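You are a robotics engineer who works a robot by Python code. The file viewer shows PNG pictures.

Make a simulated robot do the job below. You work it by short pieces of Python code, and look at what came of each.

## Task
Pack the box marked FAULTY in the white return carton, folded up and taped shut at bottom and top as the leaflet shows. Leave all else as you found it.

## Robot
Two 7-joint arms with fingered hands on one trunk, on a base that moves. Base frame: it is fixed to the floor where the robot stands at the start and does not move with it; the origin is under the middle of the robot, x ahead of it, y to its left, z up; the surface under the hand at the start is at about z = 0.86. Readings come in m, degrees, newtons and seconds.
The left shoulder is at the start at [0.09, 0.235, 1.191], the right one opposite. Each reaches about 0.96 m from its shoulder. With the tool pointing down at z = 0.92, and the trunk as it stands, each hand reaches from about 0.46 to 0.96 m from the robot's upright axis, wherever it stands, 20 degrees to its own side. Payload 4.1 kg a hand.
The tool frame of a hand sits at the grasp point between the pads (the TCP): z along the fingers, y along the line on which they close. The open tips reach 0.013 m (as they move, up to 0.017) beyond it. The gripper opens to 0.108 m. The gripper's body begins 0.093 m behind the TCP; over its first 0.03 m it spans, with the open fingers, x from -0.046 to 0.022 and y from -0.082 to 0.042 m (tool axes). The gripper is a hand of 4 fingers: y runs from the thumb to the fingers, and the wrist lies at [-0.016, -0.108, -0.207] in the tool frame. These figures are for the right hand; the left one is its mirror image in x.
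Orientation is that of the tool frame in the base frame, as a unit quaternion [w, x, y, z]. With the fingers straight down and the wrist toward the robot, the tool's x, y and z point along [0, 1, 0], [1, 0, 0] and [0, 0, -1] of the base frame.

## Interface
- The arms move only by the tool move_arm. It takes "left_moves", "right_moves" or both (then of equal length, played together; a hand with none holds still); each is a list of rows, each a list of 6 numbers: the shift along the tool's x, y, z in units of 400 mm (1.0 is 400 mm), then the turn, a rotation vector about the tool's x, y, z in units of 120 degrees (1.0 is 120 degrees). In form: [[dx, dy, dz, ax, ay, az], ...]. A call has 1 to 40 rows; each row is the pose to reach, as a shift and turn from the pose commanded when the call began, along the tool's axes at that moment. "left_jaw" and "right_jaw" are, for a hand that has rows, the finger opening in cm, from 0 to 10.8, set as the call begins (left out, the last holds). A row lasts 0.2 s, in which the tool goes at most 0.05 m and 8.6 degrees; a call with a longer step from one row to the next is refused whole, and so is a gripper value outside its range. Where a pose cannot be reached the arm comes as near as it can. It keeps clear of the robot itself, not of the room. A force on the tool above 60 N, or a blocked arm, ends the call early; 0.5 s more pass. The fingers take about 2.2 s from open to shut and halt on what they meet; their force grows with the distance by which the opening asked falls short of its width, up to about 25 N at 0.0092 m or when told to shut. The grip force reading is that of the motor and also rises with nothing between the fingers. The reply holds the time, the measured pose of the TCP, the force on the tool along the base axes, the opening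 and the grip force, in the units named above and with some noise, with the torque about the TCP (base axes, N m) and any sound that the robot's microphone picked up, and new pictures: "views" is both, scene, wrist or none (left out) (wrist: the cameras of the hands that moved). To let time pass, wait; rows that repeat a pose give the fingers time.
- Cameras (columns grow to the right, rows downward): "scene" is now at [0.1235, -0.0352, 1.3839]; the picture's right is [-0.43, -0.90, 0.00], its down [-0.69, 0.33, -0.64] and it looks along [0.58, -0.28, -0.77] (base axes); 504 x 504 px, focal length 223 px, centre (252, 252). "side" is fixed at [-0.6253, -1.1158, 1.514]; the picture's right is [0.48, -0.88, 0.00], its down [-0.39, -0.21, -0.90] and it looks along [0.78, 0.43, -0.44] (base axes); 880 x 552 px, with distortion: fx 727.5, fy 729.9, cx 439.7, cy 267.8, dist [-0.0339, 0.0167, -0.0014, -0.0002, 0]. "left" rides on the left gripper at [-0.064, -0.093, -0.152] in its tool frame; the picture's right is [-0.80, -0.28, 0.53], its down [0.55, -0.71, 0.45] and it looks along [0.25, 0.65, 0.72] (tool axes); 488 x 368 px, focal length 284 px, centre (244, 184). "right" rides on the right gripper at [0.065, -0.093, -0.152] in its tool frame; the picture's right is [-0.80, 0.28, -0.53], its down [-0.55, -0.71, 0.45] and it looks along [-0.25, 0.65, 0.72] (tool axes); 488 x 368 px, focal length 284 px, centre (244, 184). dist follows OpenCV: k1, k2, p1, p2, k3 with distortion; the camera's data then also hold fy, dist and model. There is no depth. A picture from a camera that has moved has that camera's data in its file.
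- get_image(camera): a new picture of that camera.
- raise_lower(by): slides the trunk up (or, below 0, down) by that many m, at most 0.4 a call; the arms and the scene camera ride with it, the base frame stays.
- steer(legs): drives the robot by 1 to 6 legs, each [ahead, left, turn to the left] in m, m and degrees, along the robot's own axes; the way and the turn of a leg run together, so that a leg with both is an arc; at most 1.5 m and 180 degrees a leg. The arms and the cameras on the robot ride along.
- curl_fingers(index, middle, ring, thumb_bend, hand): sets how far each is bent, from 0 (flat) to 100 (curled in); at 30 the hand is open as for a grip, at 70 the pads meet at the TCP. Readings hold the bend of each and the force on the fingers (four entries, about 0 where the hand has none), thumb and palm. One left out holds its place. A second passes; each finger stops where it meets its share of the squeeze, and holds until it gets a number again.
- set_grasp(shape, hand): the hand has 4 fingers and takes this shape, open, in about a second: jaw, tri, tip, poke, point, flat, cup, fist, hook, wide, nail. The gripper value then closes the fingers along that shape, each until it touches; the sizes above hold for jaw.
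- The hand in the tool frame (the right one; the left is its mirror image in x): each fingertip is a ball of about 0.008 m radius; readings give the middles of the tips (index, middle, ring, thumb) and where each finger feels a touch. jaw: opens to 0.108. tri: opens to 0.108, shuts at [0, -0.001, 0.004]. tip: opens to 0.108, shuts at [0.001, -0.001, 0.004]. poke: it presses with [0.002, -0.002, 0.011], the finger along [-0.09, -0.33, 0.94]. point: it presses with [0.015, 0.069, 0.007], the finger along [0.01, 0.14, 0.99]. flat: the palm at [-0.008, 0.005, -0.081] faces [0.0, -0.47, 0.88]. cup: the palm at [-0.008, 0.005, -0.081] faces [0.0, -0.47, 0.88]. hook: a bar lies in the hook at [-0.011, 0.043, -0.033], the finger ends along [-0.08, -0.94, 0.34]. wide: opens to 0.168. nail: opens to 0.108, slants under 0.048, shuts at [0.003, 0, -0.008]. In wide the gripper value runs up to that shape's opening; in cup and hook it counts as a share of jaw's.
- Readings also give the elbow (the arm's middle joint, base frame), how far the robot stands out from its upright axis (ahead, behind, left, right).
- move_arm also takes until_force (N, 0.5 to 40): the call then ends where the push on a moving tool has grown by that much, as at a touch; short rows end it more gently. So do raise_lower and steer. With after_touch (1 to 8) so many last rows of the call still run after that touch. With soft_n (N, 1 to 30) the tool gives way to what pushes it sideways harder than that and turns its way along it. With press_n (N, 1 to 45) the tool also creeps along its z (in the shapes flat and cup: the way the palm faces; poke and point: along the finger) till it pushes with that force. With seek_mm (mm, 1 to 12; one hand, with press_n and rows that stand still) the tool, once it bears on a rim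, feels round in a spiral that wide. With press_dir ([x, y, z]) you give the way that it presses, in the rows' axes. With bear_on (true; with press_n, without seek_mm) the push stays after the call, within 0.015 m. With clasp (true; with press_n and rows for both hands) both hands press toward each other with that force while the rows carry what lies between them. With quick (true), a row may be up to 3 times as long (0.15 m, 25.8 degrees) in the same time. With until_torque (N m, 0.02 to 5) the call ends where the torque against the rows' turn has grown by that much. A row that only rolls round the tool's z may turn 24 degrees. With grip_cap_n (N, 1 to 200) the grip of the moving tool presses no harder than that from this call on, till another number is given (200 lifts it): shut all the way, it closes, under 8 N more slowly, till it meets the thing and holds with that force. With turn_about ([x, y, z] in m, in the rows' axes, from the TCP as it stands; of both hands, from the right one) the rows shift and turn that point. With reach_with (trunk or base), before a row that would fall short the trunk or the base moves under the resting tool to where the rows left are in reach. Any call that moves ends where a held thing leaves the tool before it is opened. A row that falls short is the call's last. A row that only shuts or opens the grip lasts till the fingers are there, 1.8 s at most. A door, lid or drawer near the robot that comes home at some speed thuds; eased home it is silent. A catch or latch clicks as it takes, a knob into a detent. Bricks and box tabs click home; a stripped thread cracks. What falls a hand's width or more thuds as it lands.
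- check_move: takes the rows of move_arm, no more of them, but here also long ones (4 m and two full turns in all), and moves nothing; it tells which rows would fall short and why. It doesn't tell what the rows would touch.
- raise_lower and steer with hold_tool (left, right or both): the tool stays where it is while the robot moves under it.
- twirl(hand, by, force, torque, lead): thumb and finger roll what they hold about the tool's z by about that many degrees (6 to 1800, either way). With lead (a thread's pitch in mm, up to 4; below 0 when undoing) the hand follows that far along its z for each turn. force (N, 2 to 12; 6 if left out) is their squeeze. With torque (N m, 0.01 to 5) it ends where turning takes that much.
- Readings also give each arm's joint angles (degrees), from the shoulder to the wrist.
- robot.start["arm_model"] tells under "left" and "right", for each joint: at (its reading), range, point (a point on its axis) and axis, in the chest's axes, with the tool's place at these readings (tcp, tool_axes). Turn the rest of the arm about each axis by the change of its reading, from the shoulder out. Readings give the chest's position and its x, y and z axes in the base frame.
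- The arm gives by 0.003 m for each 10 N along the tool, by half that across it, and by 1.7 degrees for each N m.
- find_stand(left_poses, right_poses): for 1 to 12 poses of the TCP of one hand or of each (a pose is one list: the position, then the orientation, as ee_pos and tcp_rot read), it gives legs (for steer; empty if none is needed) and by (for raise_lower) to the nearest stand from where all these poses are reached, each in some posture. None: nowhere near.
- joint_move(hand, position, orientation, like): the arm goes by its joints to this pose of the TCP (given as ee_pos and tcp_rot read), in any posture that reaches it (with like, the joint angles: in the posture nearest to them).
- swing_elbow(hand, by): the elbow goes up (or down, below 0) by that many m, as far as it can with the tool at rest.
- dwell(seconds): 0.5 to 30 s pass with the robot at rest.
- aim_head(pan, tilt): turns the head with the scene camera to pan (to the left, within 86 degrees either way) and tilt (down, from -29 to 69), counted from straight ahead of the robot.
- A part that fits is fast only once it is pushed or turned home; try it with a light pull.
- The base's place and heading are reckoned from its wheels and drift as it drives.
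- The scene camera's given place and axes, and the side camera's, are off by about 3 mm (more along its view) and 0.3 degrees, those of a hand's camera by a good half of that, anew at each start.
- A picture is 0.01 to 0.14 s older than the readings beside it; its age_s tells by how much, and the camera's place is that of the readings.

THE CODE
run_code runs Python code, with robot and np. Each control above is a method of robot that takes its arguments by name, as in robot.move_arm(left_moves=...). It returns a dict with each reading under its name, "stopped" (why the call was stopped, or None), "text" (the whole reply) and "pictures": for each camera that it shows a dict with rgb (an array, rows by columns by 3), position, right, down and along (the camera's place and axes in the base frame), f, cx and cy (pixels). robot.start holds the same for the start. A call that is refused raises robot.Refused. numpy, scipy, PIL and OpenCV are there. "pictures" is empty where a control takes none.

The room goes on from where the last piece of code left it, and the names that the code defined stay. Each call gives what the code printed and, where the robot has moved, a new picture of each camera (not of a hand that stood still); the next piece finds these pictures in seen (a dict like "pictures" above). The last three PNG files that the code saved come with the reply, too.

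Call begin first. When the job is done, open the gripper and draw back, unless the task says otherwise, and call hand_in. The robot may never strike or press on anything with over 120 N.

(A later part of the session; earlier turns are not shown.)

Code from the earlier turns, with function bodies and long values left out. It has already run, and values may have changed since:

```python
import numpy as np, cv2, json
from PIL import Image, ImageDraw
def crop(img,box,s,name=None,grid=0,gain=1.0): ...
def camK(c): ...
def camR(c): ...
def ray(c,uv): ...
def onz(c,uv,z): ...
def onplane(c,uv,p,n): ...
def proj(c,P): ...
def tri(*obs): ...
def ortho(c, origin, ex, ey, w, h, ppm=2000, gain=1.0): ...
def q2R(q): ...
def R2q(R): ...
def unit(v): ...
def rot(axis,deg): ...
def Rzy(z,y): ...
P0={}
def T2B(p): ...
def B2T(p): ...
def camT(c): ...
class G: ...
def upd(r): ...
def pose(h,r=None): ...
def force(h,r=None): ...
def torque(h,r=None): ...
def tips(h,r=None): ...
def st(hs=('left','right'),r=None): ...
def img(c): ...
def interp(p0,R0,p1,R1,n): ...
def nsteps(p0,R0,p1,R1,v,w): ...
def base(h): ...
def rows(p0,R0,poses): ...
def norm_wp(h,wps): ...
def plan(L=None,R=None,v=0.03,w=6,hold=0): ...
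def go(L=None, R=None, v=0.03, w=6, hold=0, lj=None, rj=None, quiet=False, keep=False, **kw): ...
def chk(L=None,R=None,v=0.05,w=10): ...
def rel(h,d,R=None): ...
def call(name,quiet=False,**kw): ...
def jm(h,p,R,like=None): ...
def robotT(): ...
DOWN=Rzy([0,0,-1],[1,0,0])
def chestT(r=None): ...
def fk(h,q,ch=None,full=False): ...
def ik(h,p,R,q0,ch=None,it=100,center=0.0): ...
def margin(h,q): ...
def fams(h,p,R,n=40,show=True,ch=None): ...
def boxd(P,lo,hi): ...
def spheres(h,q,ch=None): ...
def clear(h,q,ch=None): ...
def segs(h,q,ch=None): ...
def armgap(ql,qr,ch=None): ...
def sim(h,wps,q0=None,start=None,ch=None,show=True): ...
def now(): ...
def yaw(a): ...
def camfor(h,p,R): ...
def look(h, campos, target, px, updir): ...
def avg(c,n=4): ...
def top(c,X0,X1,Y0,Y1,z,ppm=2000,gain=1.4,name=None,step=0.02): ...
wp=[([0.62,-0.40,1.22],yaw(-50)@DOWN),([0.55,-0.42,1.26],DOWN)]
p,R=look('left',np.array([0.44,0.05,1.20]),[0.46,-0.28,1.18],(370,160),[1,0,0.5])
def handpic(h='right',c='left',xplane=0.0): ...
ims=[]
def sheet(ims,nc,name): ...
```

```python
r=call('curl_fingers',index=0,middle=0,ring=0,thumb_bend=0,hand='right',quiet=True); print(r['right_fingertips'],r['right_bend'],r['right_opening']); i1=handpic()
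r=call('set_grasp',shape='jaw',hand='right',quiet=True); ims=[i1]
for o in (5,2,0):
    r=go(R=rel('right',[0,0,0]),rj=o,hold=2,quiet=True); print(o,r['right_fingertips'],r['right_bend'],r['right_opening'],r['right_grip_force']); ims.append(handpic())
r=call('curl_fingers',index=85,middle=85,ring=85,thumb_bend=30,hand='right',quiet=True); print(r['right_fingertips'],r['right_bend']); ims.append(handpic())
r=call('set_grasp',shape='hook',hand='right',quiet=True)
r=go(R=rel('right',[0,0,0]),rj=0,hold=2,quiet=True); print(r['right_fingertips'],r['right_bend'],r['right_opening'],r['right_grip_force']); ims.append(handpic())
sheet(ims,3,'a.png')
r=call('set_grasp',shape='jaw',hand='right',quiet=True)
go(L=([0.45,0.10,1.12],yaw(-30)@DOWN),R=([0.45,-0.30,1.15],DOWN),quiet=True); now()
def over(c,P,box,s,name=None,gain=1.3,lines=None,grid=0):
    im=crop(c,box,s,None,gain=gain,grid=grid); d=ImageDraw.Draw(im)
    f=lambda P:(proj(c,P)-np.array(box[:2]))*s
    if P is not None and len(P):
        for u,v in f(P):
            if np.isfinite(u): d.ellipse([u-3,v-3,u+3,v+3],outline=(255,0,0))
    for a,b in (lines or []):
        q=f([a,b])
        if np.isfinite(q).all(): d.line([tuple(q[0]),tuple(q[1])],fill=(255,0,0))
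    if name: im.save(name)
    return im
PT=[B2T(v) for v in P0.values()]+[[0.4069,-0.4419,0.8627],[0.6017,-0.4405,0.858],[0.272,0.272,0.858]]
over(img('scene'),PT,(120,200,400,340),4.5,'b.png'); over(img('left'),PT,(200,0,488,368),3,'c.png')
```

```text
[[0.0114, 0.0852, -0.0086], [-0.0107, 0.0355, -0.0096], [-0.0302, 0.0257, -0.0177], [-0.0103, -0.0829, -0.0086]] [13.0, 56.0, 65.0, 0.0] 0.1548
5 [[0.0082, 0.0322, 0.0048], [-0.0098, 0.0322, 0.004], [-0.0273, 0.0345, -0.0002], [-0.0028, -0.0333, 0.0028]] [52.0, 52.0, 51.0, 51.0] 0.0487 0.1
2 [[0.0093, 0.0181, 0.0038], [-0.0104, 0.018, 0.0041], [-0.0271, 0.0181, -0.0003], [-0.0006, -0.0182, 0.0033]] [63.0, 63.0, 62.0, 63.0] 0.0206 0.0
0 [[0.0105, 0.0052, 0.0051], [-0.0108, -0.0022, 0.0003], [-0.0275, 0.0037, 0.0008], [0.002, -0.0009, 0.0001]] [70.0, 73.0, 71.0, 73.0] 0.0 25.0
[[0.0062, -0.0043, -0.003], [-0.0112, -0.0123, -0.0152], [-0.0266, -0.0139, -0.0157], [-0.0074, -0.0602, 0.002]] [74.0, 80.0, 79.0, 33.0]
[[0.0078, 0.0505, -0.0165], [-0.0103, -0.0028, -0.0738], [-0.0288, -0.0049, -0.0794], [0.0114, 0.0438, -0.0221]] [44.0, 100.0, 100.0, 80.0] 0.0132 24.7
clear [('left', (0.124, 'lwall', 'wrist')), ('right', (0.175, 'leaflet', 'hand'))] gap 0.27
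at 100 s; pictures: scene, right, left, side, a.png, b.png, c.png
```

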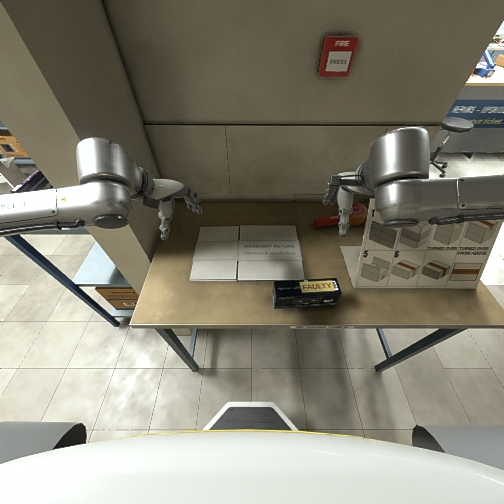

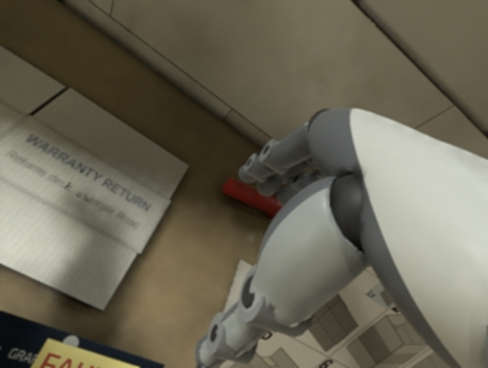

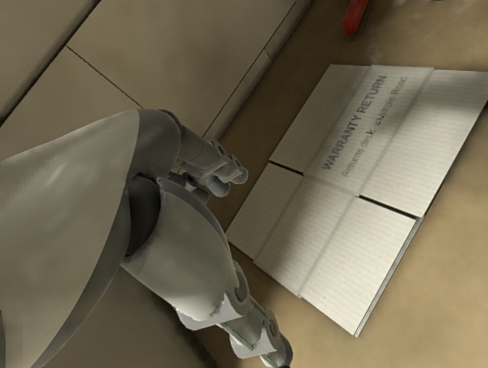

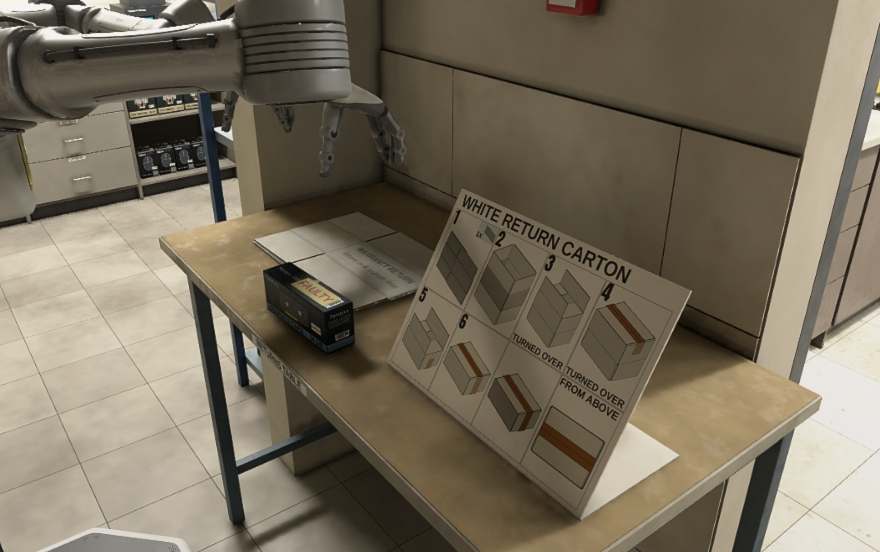

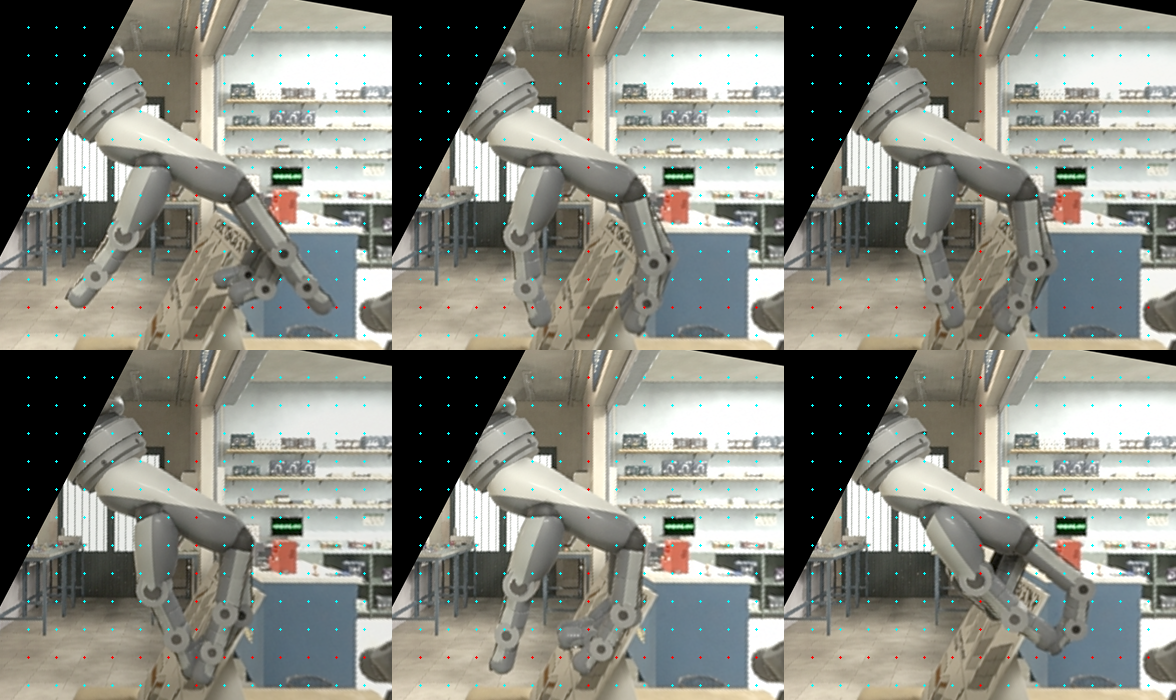

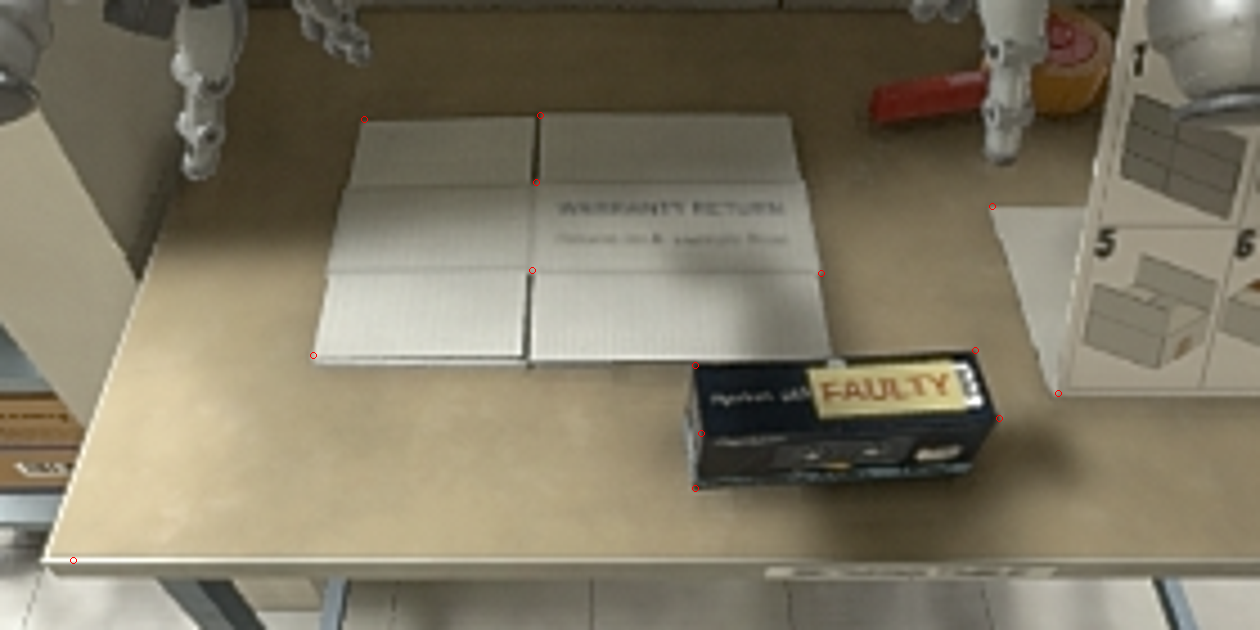

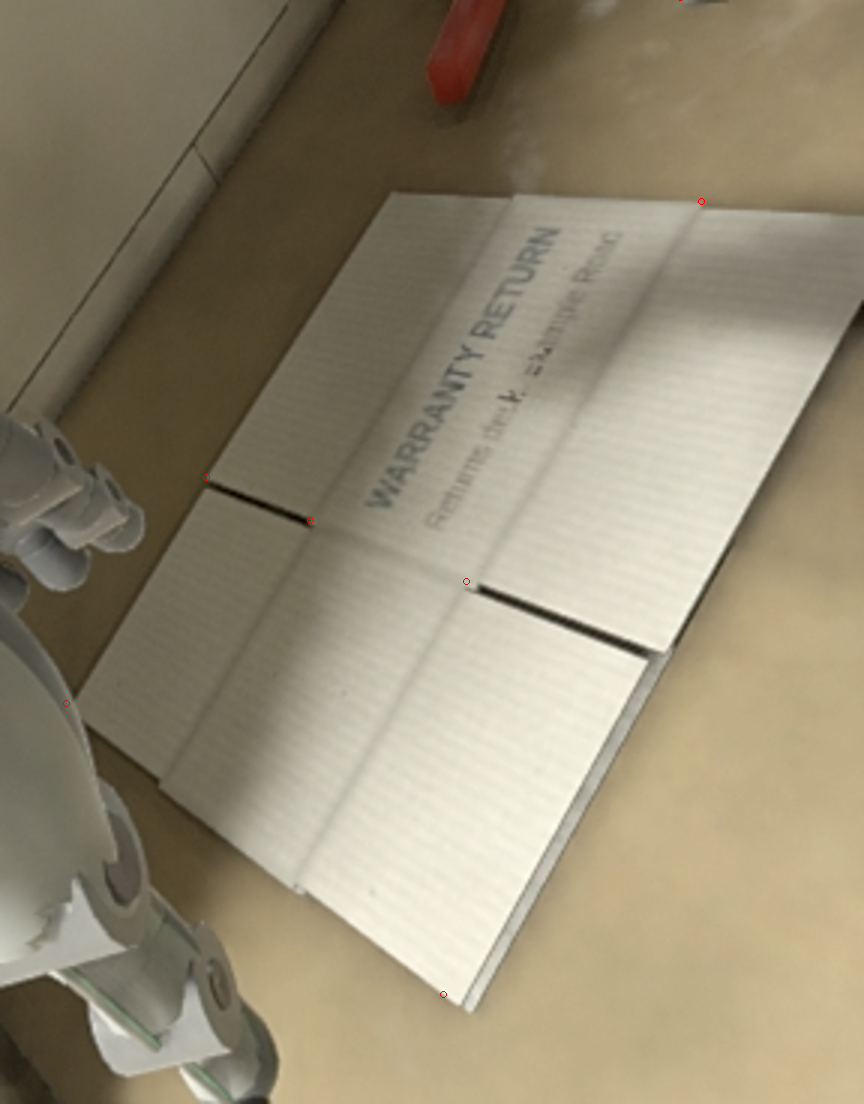

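```python
Rb=yaw(3.7)@DOWN
pb=np.array([0.362,-0.250,0.905])
go(R=(pb+[0,0,0.10],Rb),rj=9); 
c=img('right'); over(c,PT,(0,100,300,368),4,'a.png')
sim('right',[(pb,Rb),(pb+[0,0,0.05],Rb),([0.335,-0.57,0.955],DOWN),([0.335,-0.57,0.905],DOWN)])
```

```text
t 101.5 stopped: None
  right p [ 0.3607 -0.2509  1.0047] z [-0. -0. -1.] y [ 1.    0.07 -0.  ] F [-0.3 -0.1  0.3] Tq [0.03 0.03 0.05] open 0.0914 grip 0.1 ff [0.0, 0.0, 0.1, 0.1, 0.0, 0.1]
     q [61.2, 63.4, -92.5, 144.1, 19.5, -81.3, 102.2] elbow [ 0.218 -0.607  1.274]
  | right joints allow a turn about the tool's z of: [70.0, -80.0]
  err right [-0.0013 -0.0009 -0.0003] 0.3
right q [ 50.  57. -94. 131.   7. -75. 101.] margin 5 err 0.0 clear (0.112, 'table', 'hand') elb [ 0.2 -0.6  1.2]
right q [ 53.  60. -90. 137.  13. -79.  99.] margin 7 err 0.0 clear (0.137, 'table', 'hand') elb [ 0.21 -0.6   1.22]
right q [ 30. 101. -81. 122.   2. -25.  98.] margin 5 err 0.0 clear (0.11, 'leaflet', 'hand') elb [-0.   -0.7   1.38]
right q [ 25.  95. -79. 116.  -5. -25. 102.] margin 25 err 0.0 clear (0.096, 'leaflet', 'hand') elb [ 0.01 -0.71  1.34]
at 101 s; pictures: scene, right, side, a.png
```

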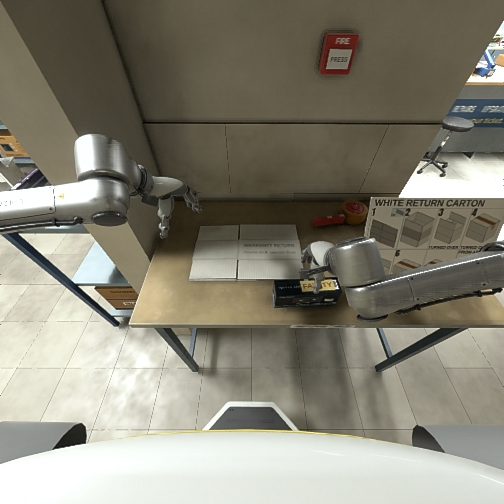

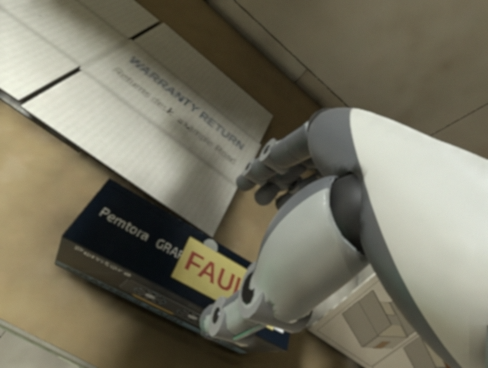

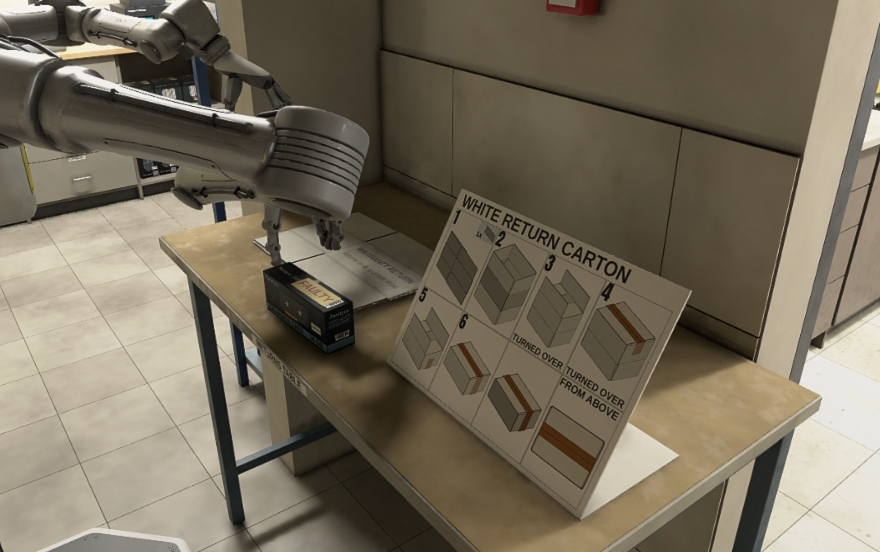

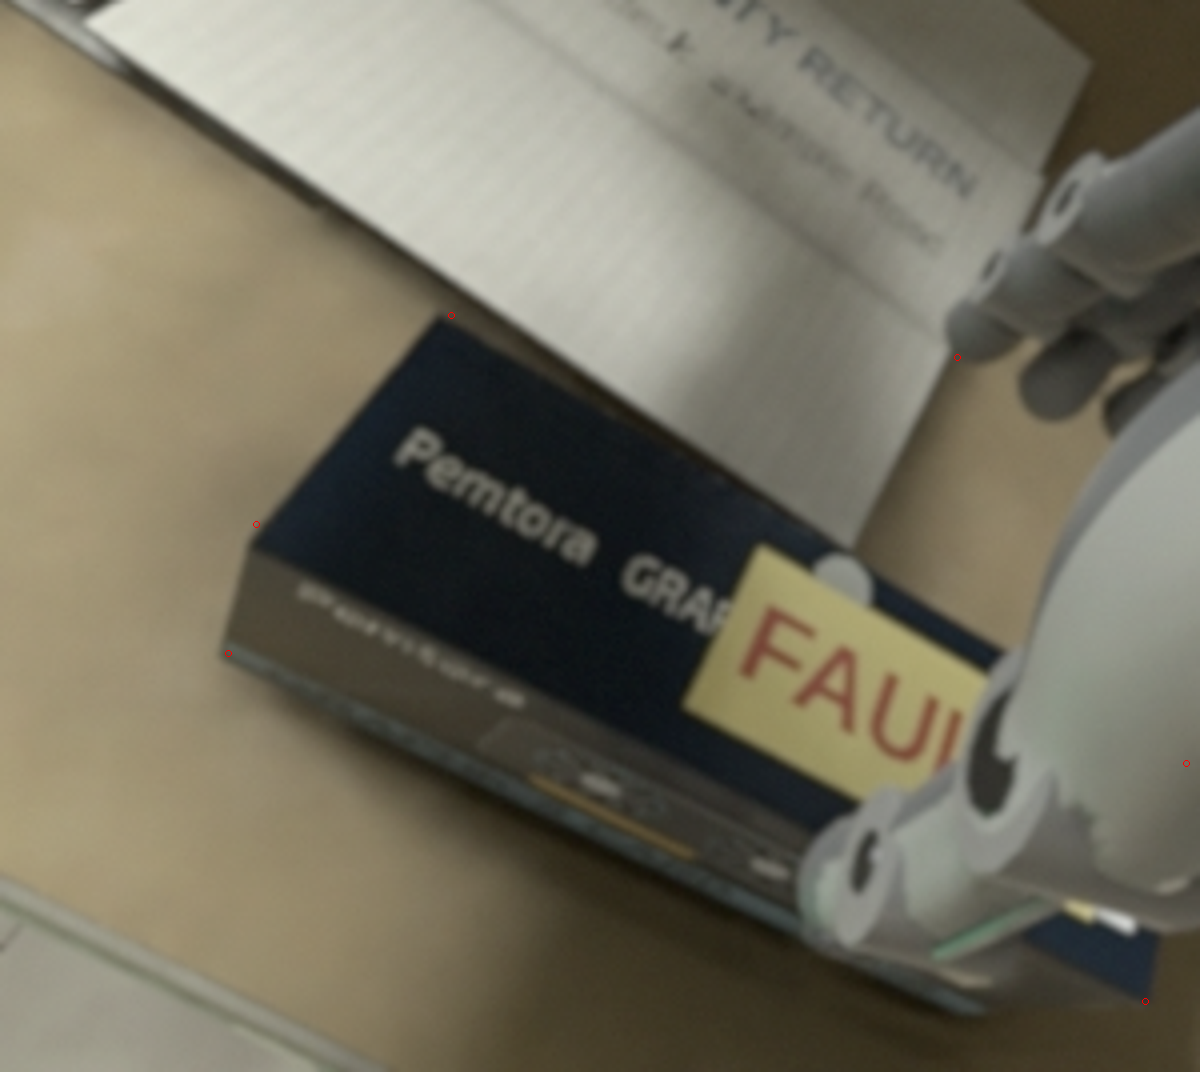

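```python
pb=np.array([0.361,-0.252,0.908])
go(R=(pb,Rb),v=0.02,until_force=5)
go(R=(pb,Rb),rj=0,hold=6,grip_cap_n=15)
print(tips('right'))
go(R=(pb+[0,0,0.03],Rb),v=0.015,hold=4); now()
```

```text
t 105.7 stopped: None
  right p [ 0.3596 -0.2512  0.9091] z [-0. -0. -1.] y [ 1.    0.07 -0.  ] F [ 0.5  0.2 -1.2] Tq [ 0.01 -0.03  0.01] open 0.0922 grip 0.0 ff [0.0, 0.0, 0.1, 0.0, 0.0, 0.0]
     q [51.4, 57.9, -96.1, 132.7, 7.3, -75.6, 102.8] elbow [ 0.203 -0.598  1.209]
  | right joints allow a turn about the tool's z of: [70.0, -360.0]
  err right [-0.0014  0.0008  0.0011] 0.3
t 107.5 stopped: None
  right p [ 0.3613 -0.2526  0.9073] z [-0.    0.01 -1.  ] y [ 1.    0.06 -0.  ] F [ 2.  -0.8  0.4] Tq [0.01 0.01 0.07] open 0.0606 grip 0.2 ff [0.0, 0.5, 1.6, 0.1, 0.1, 0.1]
     q [52.1, 58.2, -96.7, 132.4, 7.4, -74.9, 103.8] elbow [ 0.205 -0.596  1.214]
  | right_touch: [-, [-0.0108, 0.0279, 0.0039], [-0.0288, 0.0273, 0.0017], -]
  | right joints allow a turn about the tool's z of: [70.0, -360.0]
  err right [ 0.0003 -0.0006 -0.0007] 0.4
[[ 0.3965 -0.2414  0.9029]
 [ 0.396  -0.2603  0.9025]
 [ 0.3982 -0.2787  0.9064]
 [ 0.3213 -0.2591  0.9045]]
t 109.6 stopped: None
  right p [ 0.3611 -0.2517  0.9383] z [-0. -0. -1.] y [ 1.    0.07 -0.  ] F [ 0.4  0.9 -3.6] Tq [0.03 0.   0.03] open 0.0489 grip 15.2 ff [9.1, 4.0, 1.8, 0.0, 14.9, 0.1]
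     q [54.4, 59.7, -95.0, 136.4, 11.1, -77.3, 102.3] elbow [ 0.209 -0.601  1.23 ]
  | right_touch: [[0.0093, 0.0262, 0.0042], [-0.01, 0.0271, 0.0044], [-0.0284, 0.0271, -0.0002], [-0.0026, -0.0295, 0.0027]]
  | right joints allow a turn about the tool's z of: [70.0, -360.0]
  err right [0.0001 0.0003 0.0003] 0.2
clear [('left', (0.125, 'lwall', 'wrist')), ('right', (0.148, 'table', 'hand'))] gap 0.287
at 110 s; pictures: scene, right, side
```

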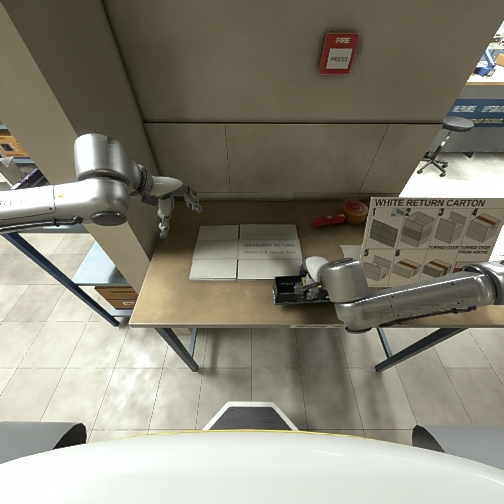

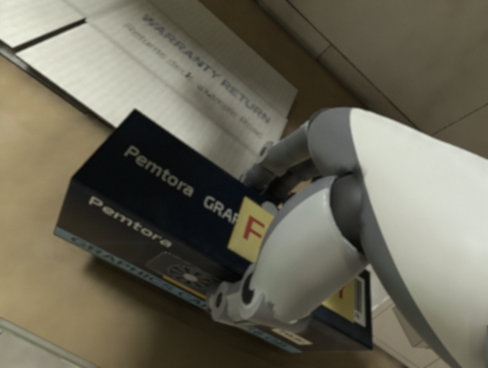

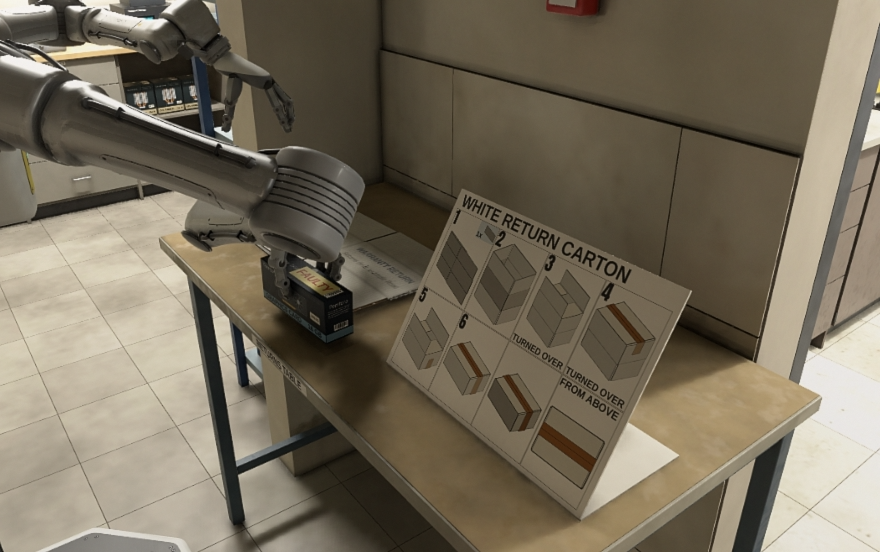

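```python
wp=[([0.338,-0.33,0.945],yaw(1)@DOWN),([0.338,-0.57,0.945],DOWN)]
go(R=wp,v=0.02); now()
go(R=([0.338,-0.57,0.90],DOWN),v=0.004,until_force=4)
```

```text
t 114.2 stopped: None
  right p [ 0.3366 -0.572   0.9445] z [ 0. -0. -1.] y [ 1. -0.  0.] F [-0.7 -0.4 -3.2] Tq [ 0.02 -0.    0.01] open 0.048 grip 14.6 ff [8.0, 3.8, 2.0, 0.0, 13.8, 0.1]
     q [36.6, 100.4, -89.4, 120.9, -3.1, -24.6, 103.3] elbow [ 0.003 -0.706  1.381]
  | right_touch: [[0.0087, 0.0263, 0.0043], [-0.01, 0.0265, 0.004], [-0.026, 0.0274, 0.0005], [-0.0034, -0.0285, 0.003]]
  | right joints allow a turn about the tool's z of: [110.0, -360.0]
  err right [-0.0014 -0.002  -0.0005] 0.3
clear [('left', (0.126, 'lwall', 'wrist')), ('right', (0.116, 'leaflet', 'hand'))] gap 0.544
t 116.7 stopped: stopped in row 10 (right hand): the force on the tool changed by as much as was asked; the commanded pose now lies on the row's line, as far along as the tool got
  right p [ 0.3387 -0.5688  0.916 ] z [ 0.  0. -1.] y [ 1. -0.  0.] F [ 0.1  0.5 -2.9] Tq [-0.01  0.01 -0.01] open 0.048 grip 15.0 ff [8.1, 3.9, 2.1, 0.0, 14.7, 0.0]
     q [37.2, 97.3, -92.2, 117.2, -8.6, -23.8, 108.6] elbow [ 0.014 -0.705  1.36 ]
  | right_touch: [[0.009, 0.0269, 0.0045], [-0.0093, 0.0272, 0.0046], [-0.0289, 0.0277, 0.0001], [-0.0028, -0.029, 0.0036]]
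  | right joints allow a turn about the tool's z of: [120.0, -360.0]
  | stopped in row 10 (right hand): the force on the tool changed by as much as was asked; the commanded pose now lies on the row's line, as far along as the tool got
  err right [0.0007 0.0012 0.016 ] 0.3
at 117 s; pictures: scene, right, side
```

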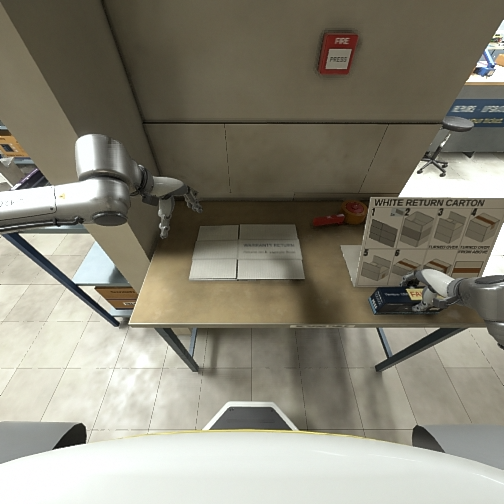

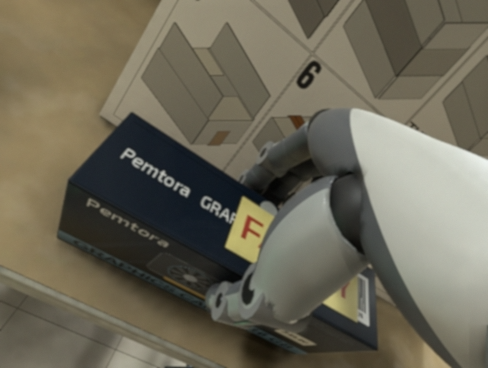

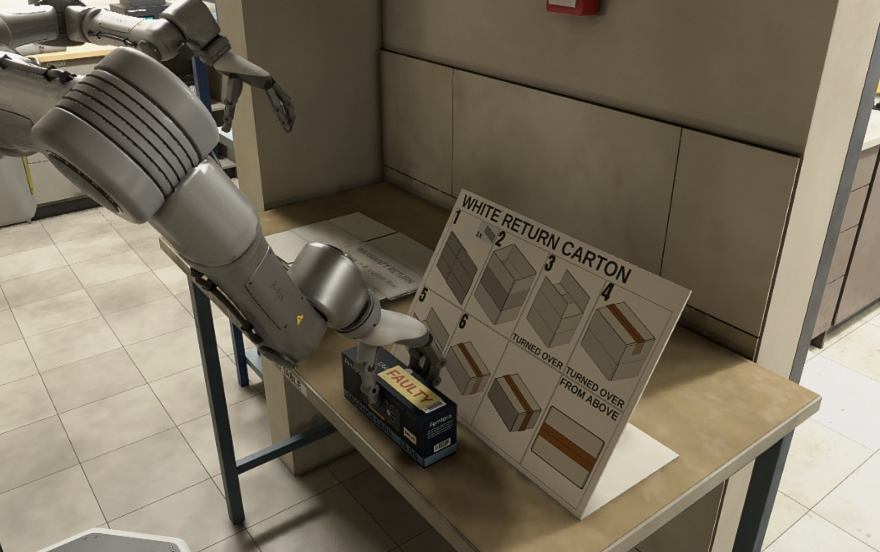

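```python
go(R=([0.338,-0.569,0.9145],DOWN),hold=3)
go(R=([0.338,-0.569,0.9145],DOWN),rj=8.5,hold=8,grip_cap_n=200)
go(R=[([0.338,-0.569,0.99],DOWN),([0.36,-0.45,1.05],DOWN)],v=0.025); now()
```

```text
t 118.0 stopped: None
  right p [ 0.3387 -0.5689  0.9157] z [ 0.  0. -1.] y [ 1. -0.  0.] F [-0.3 -0.9  1.9] Tq [ 0.01 -0.03 -0.1 ] open 0.0476 grip 15.2 ff [8.6, 3.9, 2.1, 0.0, 14.9, 0.0]
     q [37.2, 97.2, -92.3, 117.2, -8.6, -24.0, 108.3] elbow [ 0.014 -0.705  1.36 ]
  | right_touch: [[0.0088, 0.0258, 0.0046], [-0.0102, 0.0257, 0.0045], [-0.0267, 0.027, -0.0002], [-0.0023, -0.0295, 0.003]]
  | right joints allow a turn about the tool's z of: [120.0, -360.0]
  err right [0.0007 0.0001 0.0012] 0.2
t 120.5 stopped: None
  right p [ 0.339  -0.5698  0.9148] z [ 0.  0. -1.] y [1. 0. 0.] F [-0.4  0.   0.4] Tq [-0.    0.01  0.05] open 0.0875 grip 0.1 ff [0.0, 0.1, 0.0, 0.1, 0.0, 0.0]
     q [36.8, 97.0, -92.1, 116.9, -9.1, -23.8, 108.6] elbow [ 0.017 -0.705  1.358]
  | right joints allow a turn about the tool's z of: [120.0, -360.0]
  err right [ 0.001  -0.0008  0.0003] 0.3
t 123.0 stopped: None
  right p [ 0.3601 -0.4492  1.0492] z [ 0.  0. -1.] y [1. 0. 0.] F [-0.5  0.3  0.5] Tq [-0.    0.01 -0.01] open 0.0875 grip 0.0 ff [0.0, 0.0, 0.1, 0.1, 0.0, 0.0]
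     q [56.7, 98.4, -90.1, 142.2, 23.7, -49.3, 89.2] elbow [ 0.038 -0.696  1.397]
  | right joints allow a turn about the tool's z of: [10.0, -30.0]
  err right [ 0.0001  0.0008 -0.0008] 0.1
clear [('left', (0.125, 'lwall', 'wrist')), ('right', (0.15, 'leaflet', 'hand'))] gap 0.428
at 123 s; pictures: scene, right, side
```

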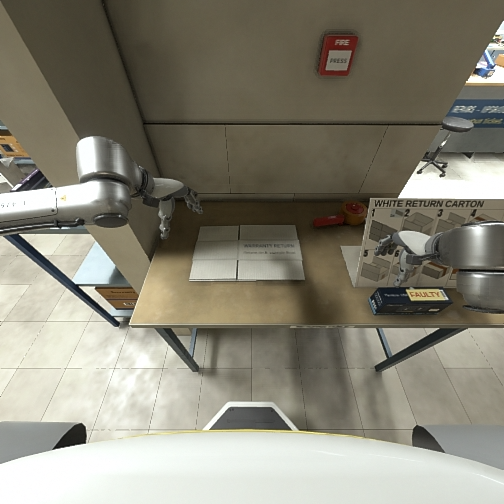

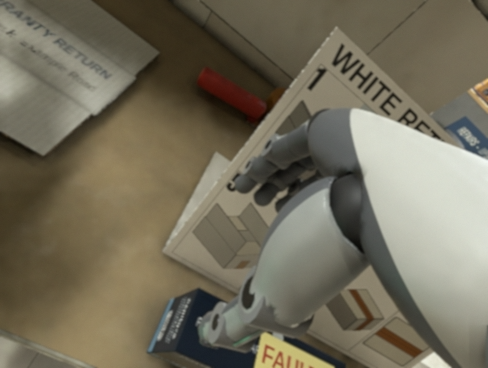

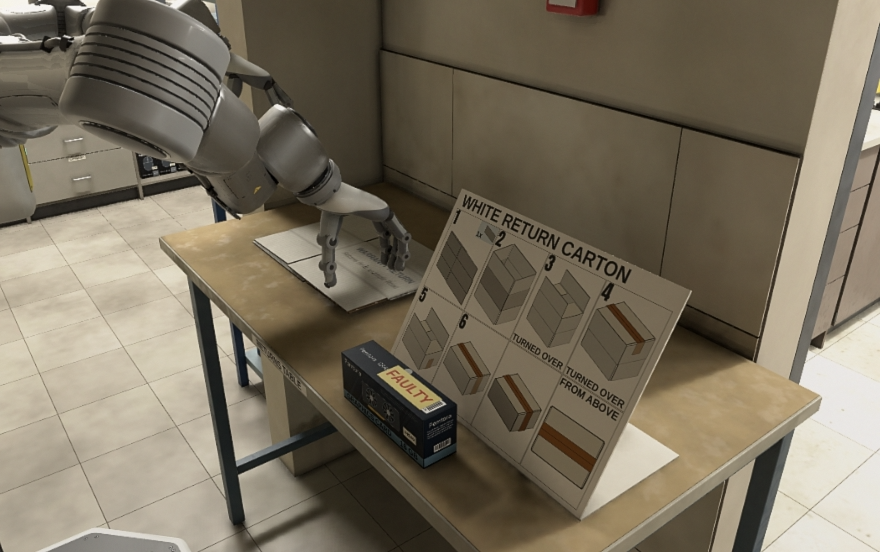

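```python
call('steer',legs=[[-0.07,0,0]],quiet=True); print(robotT())
go(R=([0.38,-0.40,1.10],DOWN),quiet=True)
for ud in ([1,0,1],[0,0,1],[0,1,0.3],[0,1,-0.3]):
    p,R=look('left',np.array([0.22,-0.04,1.00]),[0.44,-0.08,0.865],(370,160),ud); print(ud,p,R[:,2],R[:,1]); sim('left',[(p,R)])
```

```text
(np.float64(-0.1970241518509433), np.float64(-0.09194483991729198), 0.1999999999999993)
[1, 0, 1] [0.3733 0.0213 0.9073] [ 0.4442  0.0141 -0.8958] [ 0.8951 -0.0509  0.443 ]
left q [ 27.  38. -72. 113. -27. -73.  87.] margin 10 err 0.0 clear (0.104, 'table', 'hand') elb [0.06 0.35 1.05]
[0, 0, 1] [0.3791 0.0204 0.9171] [ 0.4651  0.0811 -0.8815] [ 0.8791 -0.1598  0.4491]
left q [ 30.  39. -74. 113. -27. -74.  81.] margin 10 err 0.0 clear (0.114, 'table', 'hand') elb [0.07 0.35 1.06]
[0, 1, 0.3] [ 0.3208 -0.0392  0.8397] [ 0.4895 -0.5886 -0.6433] [ 0.6689  0.7268 -0.156 ]
left q [ -0.  16. -50. 105. -34. -60. 131.] margin 10 err 0.0 clear (0.003, 'table', 'hand') elb [-0.11  0.23  0.95]
[0, 1, -0.3] [ 0.3138 -0.0828  0.8412] [ 0.6162 -0.6709 -0.4125] [ 0.4474  0.7292 -0.5177]
left q [-10.   0. -41. 102. -35. -52. 141.] margin 10 err 0.0 clear (-0.003, 'table', 'hand') elb [-0.17  0.13  0.94]
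at 126 s; pictures: scene, right, left, side
```

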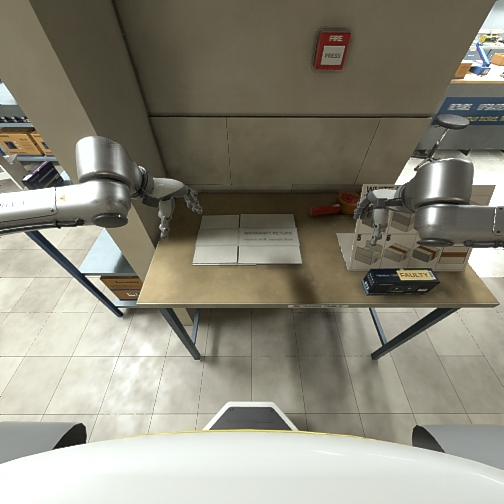

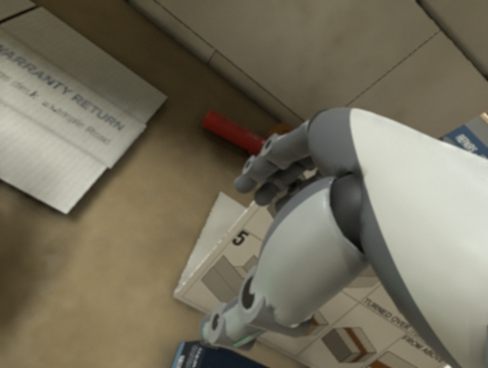

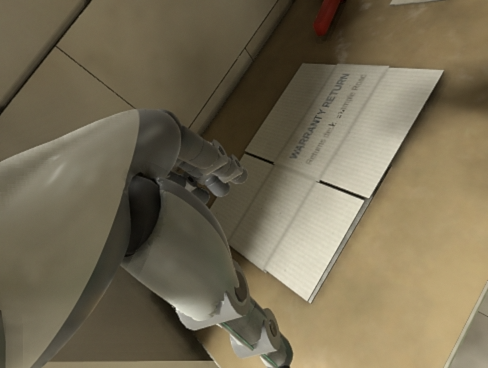

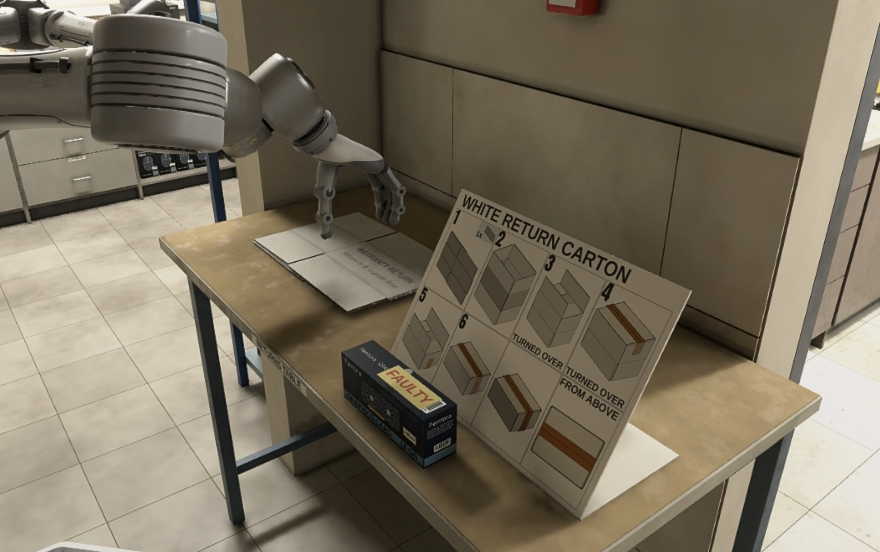

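```python
p,R=look('left',np.array([0.22,-0.04,1.00]),[0.44,-0.08,0.865],(370,160),[0,0,1]); print(p+np.array(G.last['left_fingertips'])@R.T)
go(L=(p,R)); now()
V6=avg('left')
Image.fromarray(ortho(V6,[0.432,0.16,0.93],[0,-1,0],[0,0,-1],0.46,0.11,3000,1.3)).save('a.png')
crop(V6,(240,0,488,368),3.5,'b.png',gain=1.3,grid=20)
```

```text
[[0.434  0.0021 0.9402]
 [0.4366 0.0207 0.9432]
 [0.4361 0.0383 0.9485]
 [0.3278 0.037  0.8894]]
t 128.5 stopped: None
  left p [0.3785 0.021  0.9204] z [ 0.46  0.08 -0.88] y [ 0.88 -0.16  0.45] F [ 0.7  0.9 -0.7] Tq [ 0.01 -0.01  0.03] open 0.1079 grip 0.1 ff [0.0, 0.0, 0.0, 0.0, 0.0, 0.1]
     q [30.5, 40.0, -74.3, 114.7, -26.0, -74.5, 81.9] elbow [0.074 0.357 1.069]
  | left joints allow a turn about the tool's z of: [120.0, -100.0]
  err left [-0.0006  0.0006  0.0033] 0.3
clear [('left', (0.119, 'table', 'hand')), ('right', (0.155, 'leaflet', 'hand'))] gap 0.339
at 129 s; pictures: scene, left, side, a.png, b.png
```

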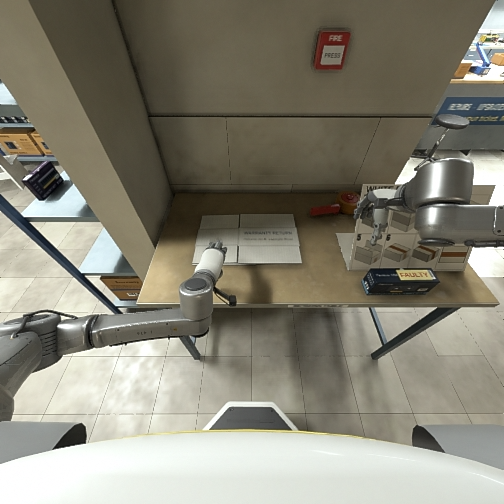

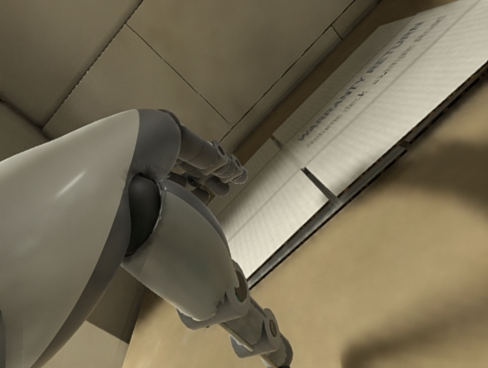

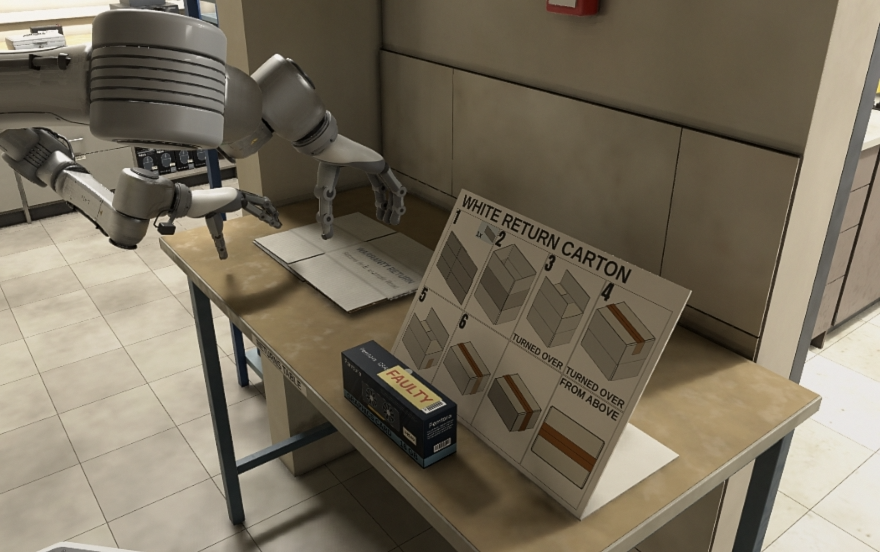

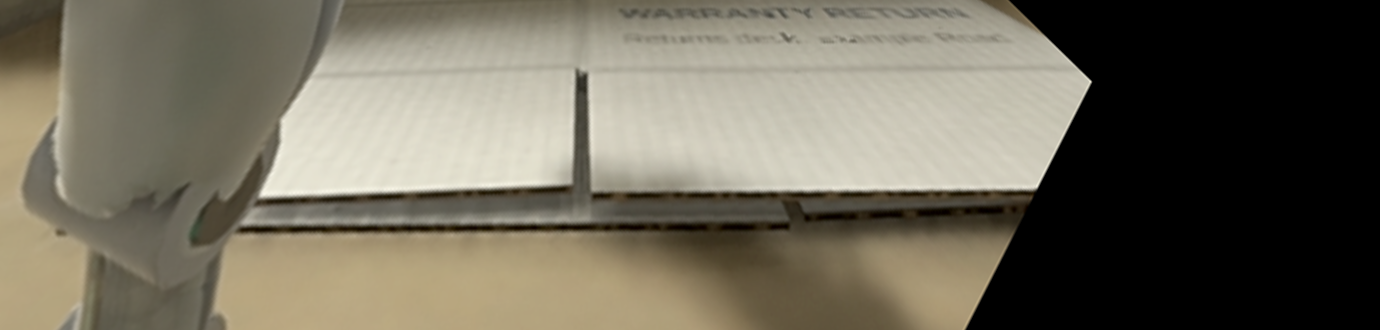

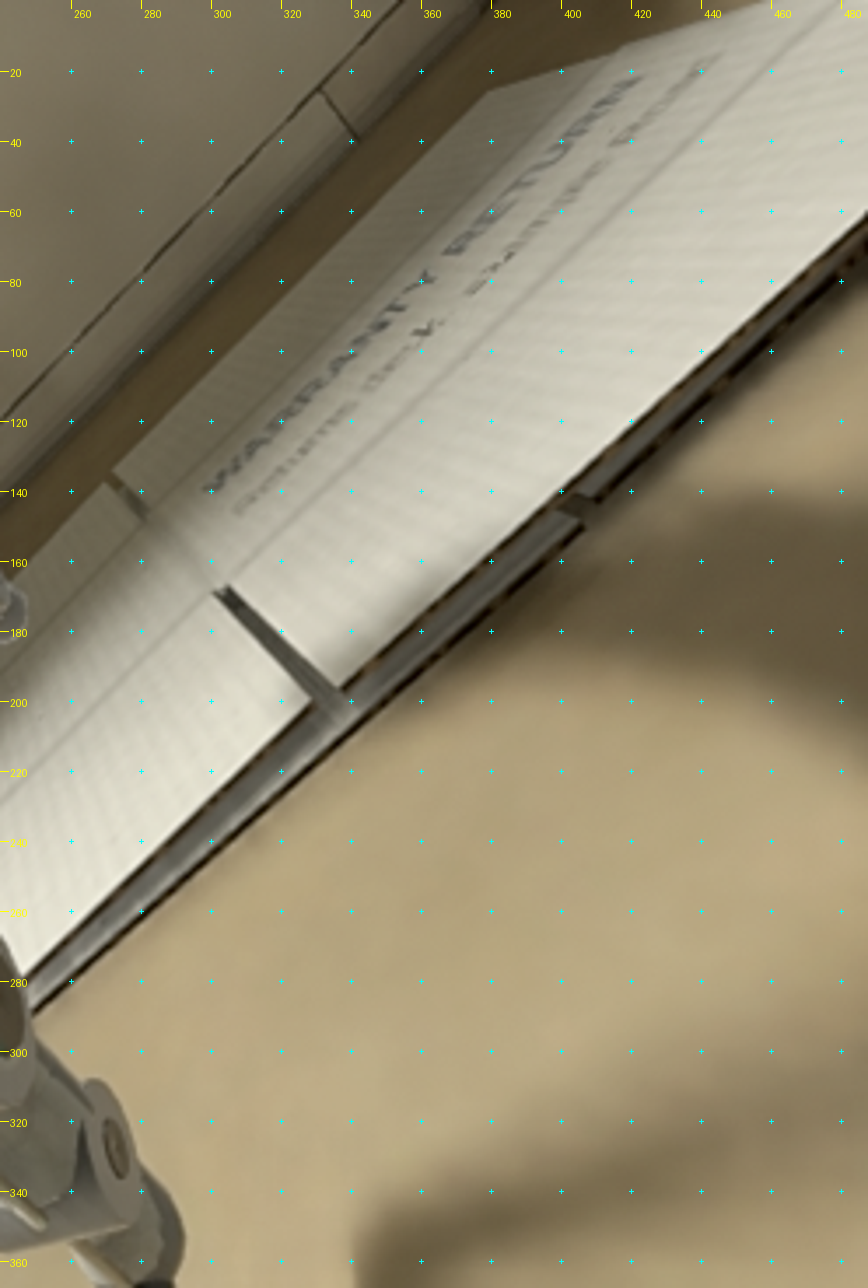

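```python
F_T=unit([0,0.72,0.69]); N_T=unit([0,-0.69,0.72])
def Rfn(f,n):
    # tool rotation with flat fingers along f and palm facing n
    return Rzy(f,n)@Rzy(F_T,N_T).T
def at(tip,R,off): return (np.array(tip,float)-R@np.array(off,float),R)
go(L=([0.40,0.12,1.0],yaw(-30)@DOWN),quiet=True)
call('set_grasp',shape='point',hand='left',quiet=True); call('set_grasp',shape='flat',hand='right',quiet=True); call('dwell',seconds=1,quiet=True)
print(G.last['left_fingertips'],G.last['right_fingertips'])
LT=np.array(G.last['left_fingertips'][0]); RM=np.array(G.last['right_fingertips'][1])
RLs=yaw(-35)@DOWN
RRs=Rfn([0.35,0,-1],[0,1,0])
wl=[at([0.56,0.155,0.95],RLs,LT),at([0.56,0.155,0.866],RLs,LT)]
wr=[at([0.565,-0.295,1.0],RRs,RM),at([0.565,-0.295,0.866],RRs,RM),at([0.565,-0.23,0.98],RRs,RM),at([0.565,-0.11,1.02],RRs,RM)]
ql=sim('left',wl); qr=sim('right',wr); print(armgap(ql[-1],qr[-1]))
print((np.array(G.last['right_fingertips'])-RM)@RRs.T)
```

```text
[[-0.0142, 0.0675, 0.0001], [0.0103, -0.0075, -0.0607], [0.0266, -0.0112, -0.0668], [-0.0114, 0.0352, -0.0288]] [[0.013, 0.1041, -0.0257], [-0.0117, 0.1154, -0.0209], [-0.0351, 0.1057, -0.0265], [0.0141, 0.0535, -0.0305]]
left q [ 61.  62. -81.  93.  70. -31.  17.] margin 28 err 0.0 clear (0.015, 'lwall', 'hand') elb [0.15 0.43 1.28]
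left q [ 55.  56. -81.  84.  67. -26.  15.] margin 53 err 0.0 clear (0.015, 'lwall', 'hand') elb [0.15 0.41 1.22]
right q [ 68.  47. -66.  96.  68. -71. 151.] margin 14 err 0.0 clear (0.097, 'leaflet', 'hand') elb [ 0.22 -0.52  1.27]
right q [ 56.  39. -66.  86.  56. -64. 147.] margin 21 err 0.0 clear (0.103, 'table', 'hand') elb [ 0.2  -0.49  1.18]
right q [ 63.  35. -58.  91.  58. -79. 152.] margin 20 err 0.0 clear (0.132, 'table', 'hand') elb [ 0.23 -0.46  1.21]
right q [ 69.  21. -56.  83.  55. -85. 156.] margin 16 err 0.0 clear (0.211, 'leaflet', 'elbow') elb [ 0.26 -0.36  1.22]
0.277
[[ 0.0195  0.0044  0.019 ]
 [ 0.      0.      0.    ]
 [-0.0257  0.0027  0.0025]
 [ 0.0074  0.0359  0.057 ]]
at 134 s; pictures: scene, right, left, side
```

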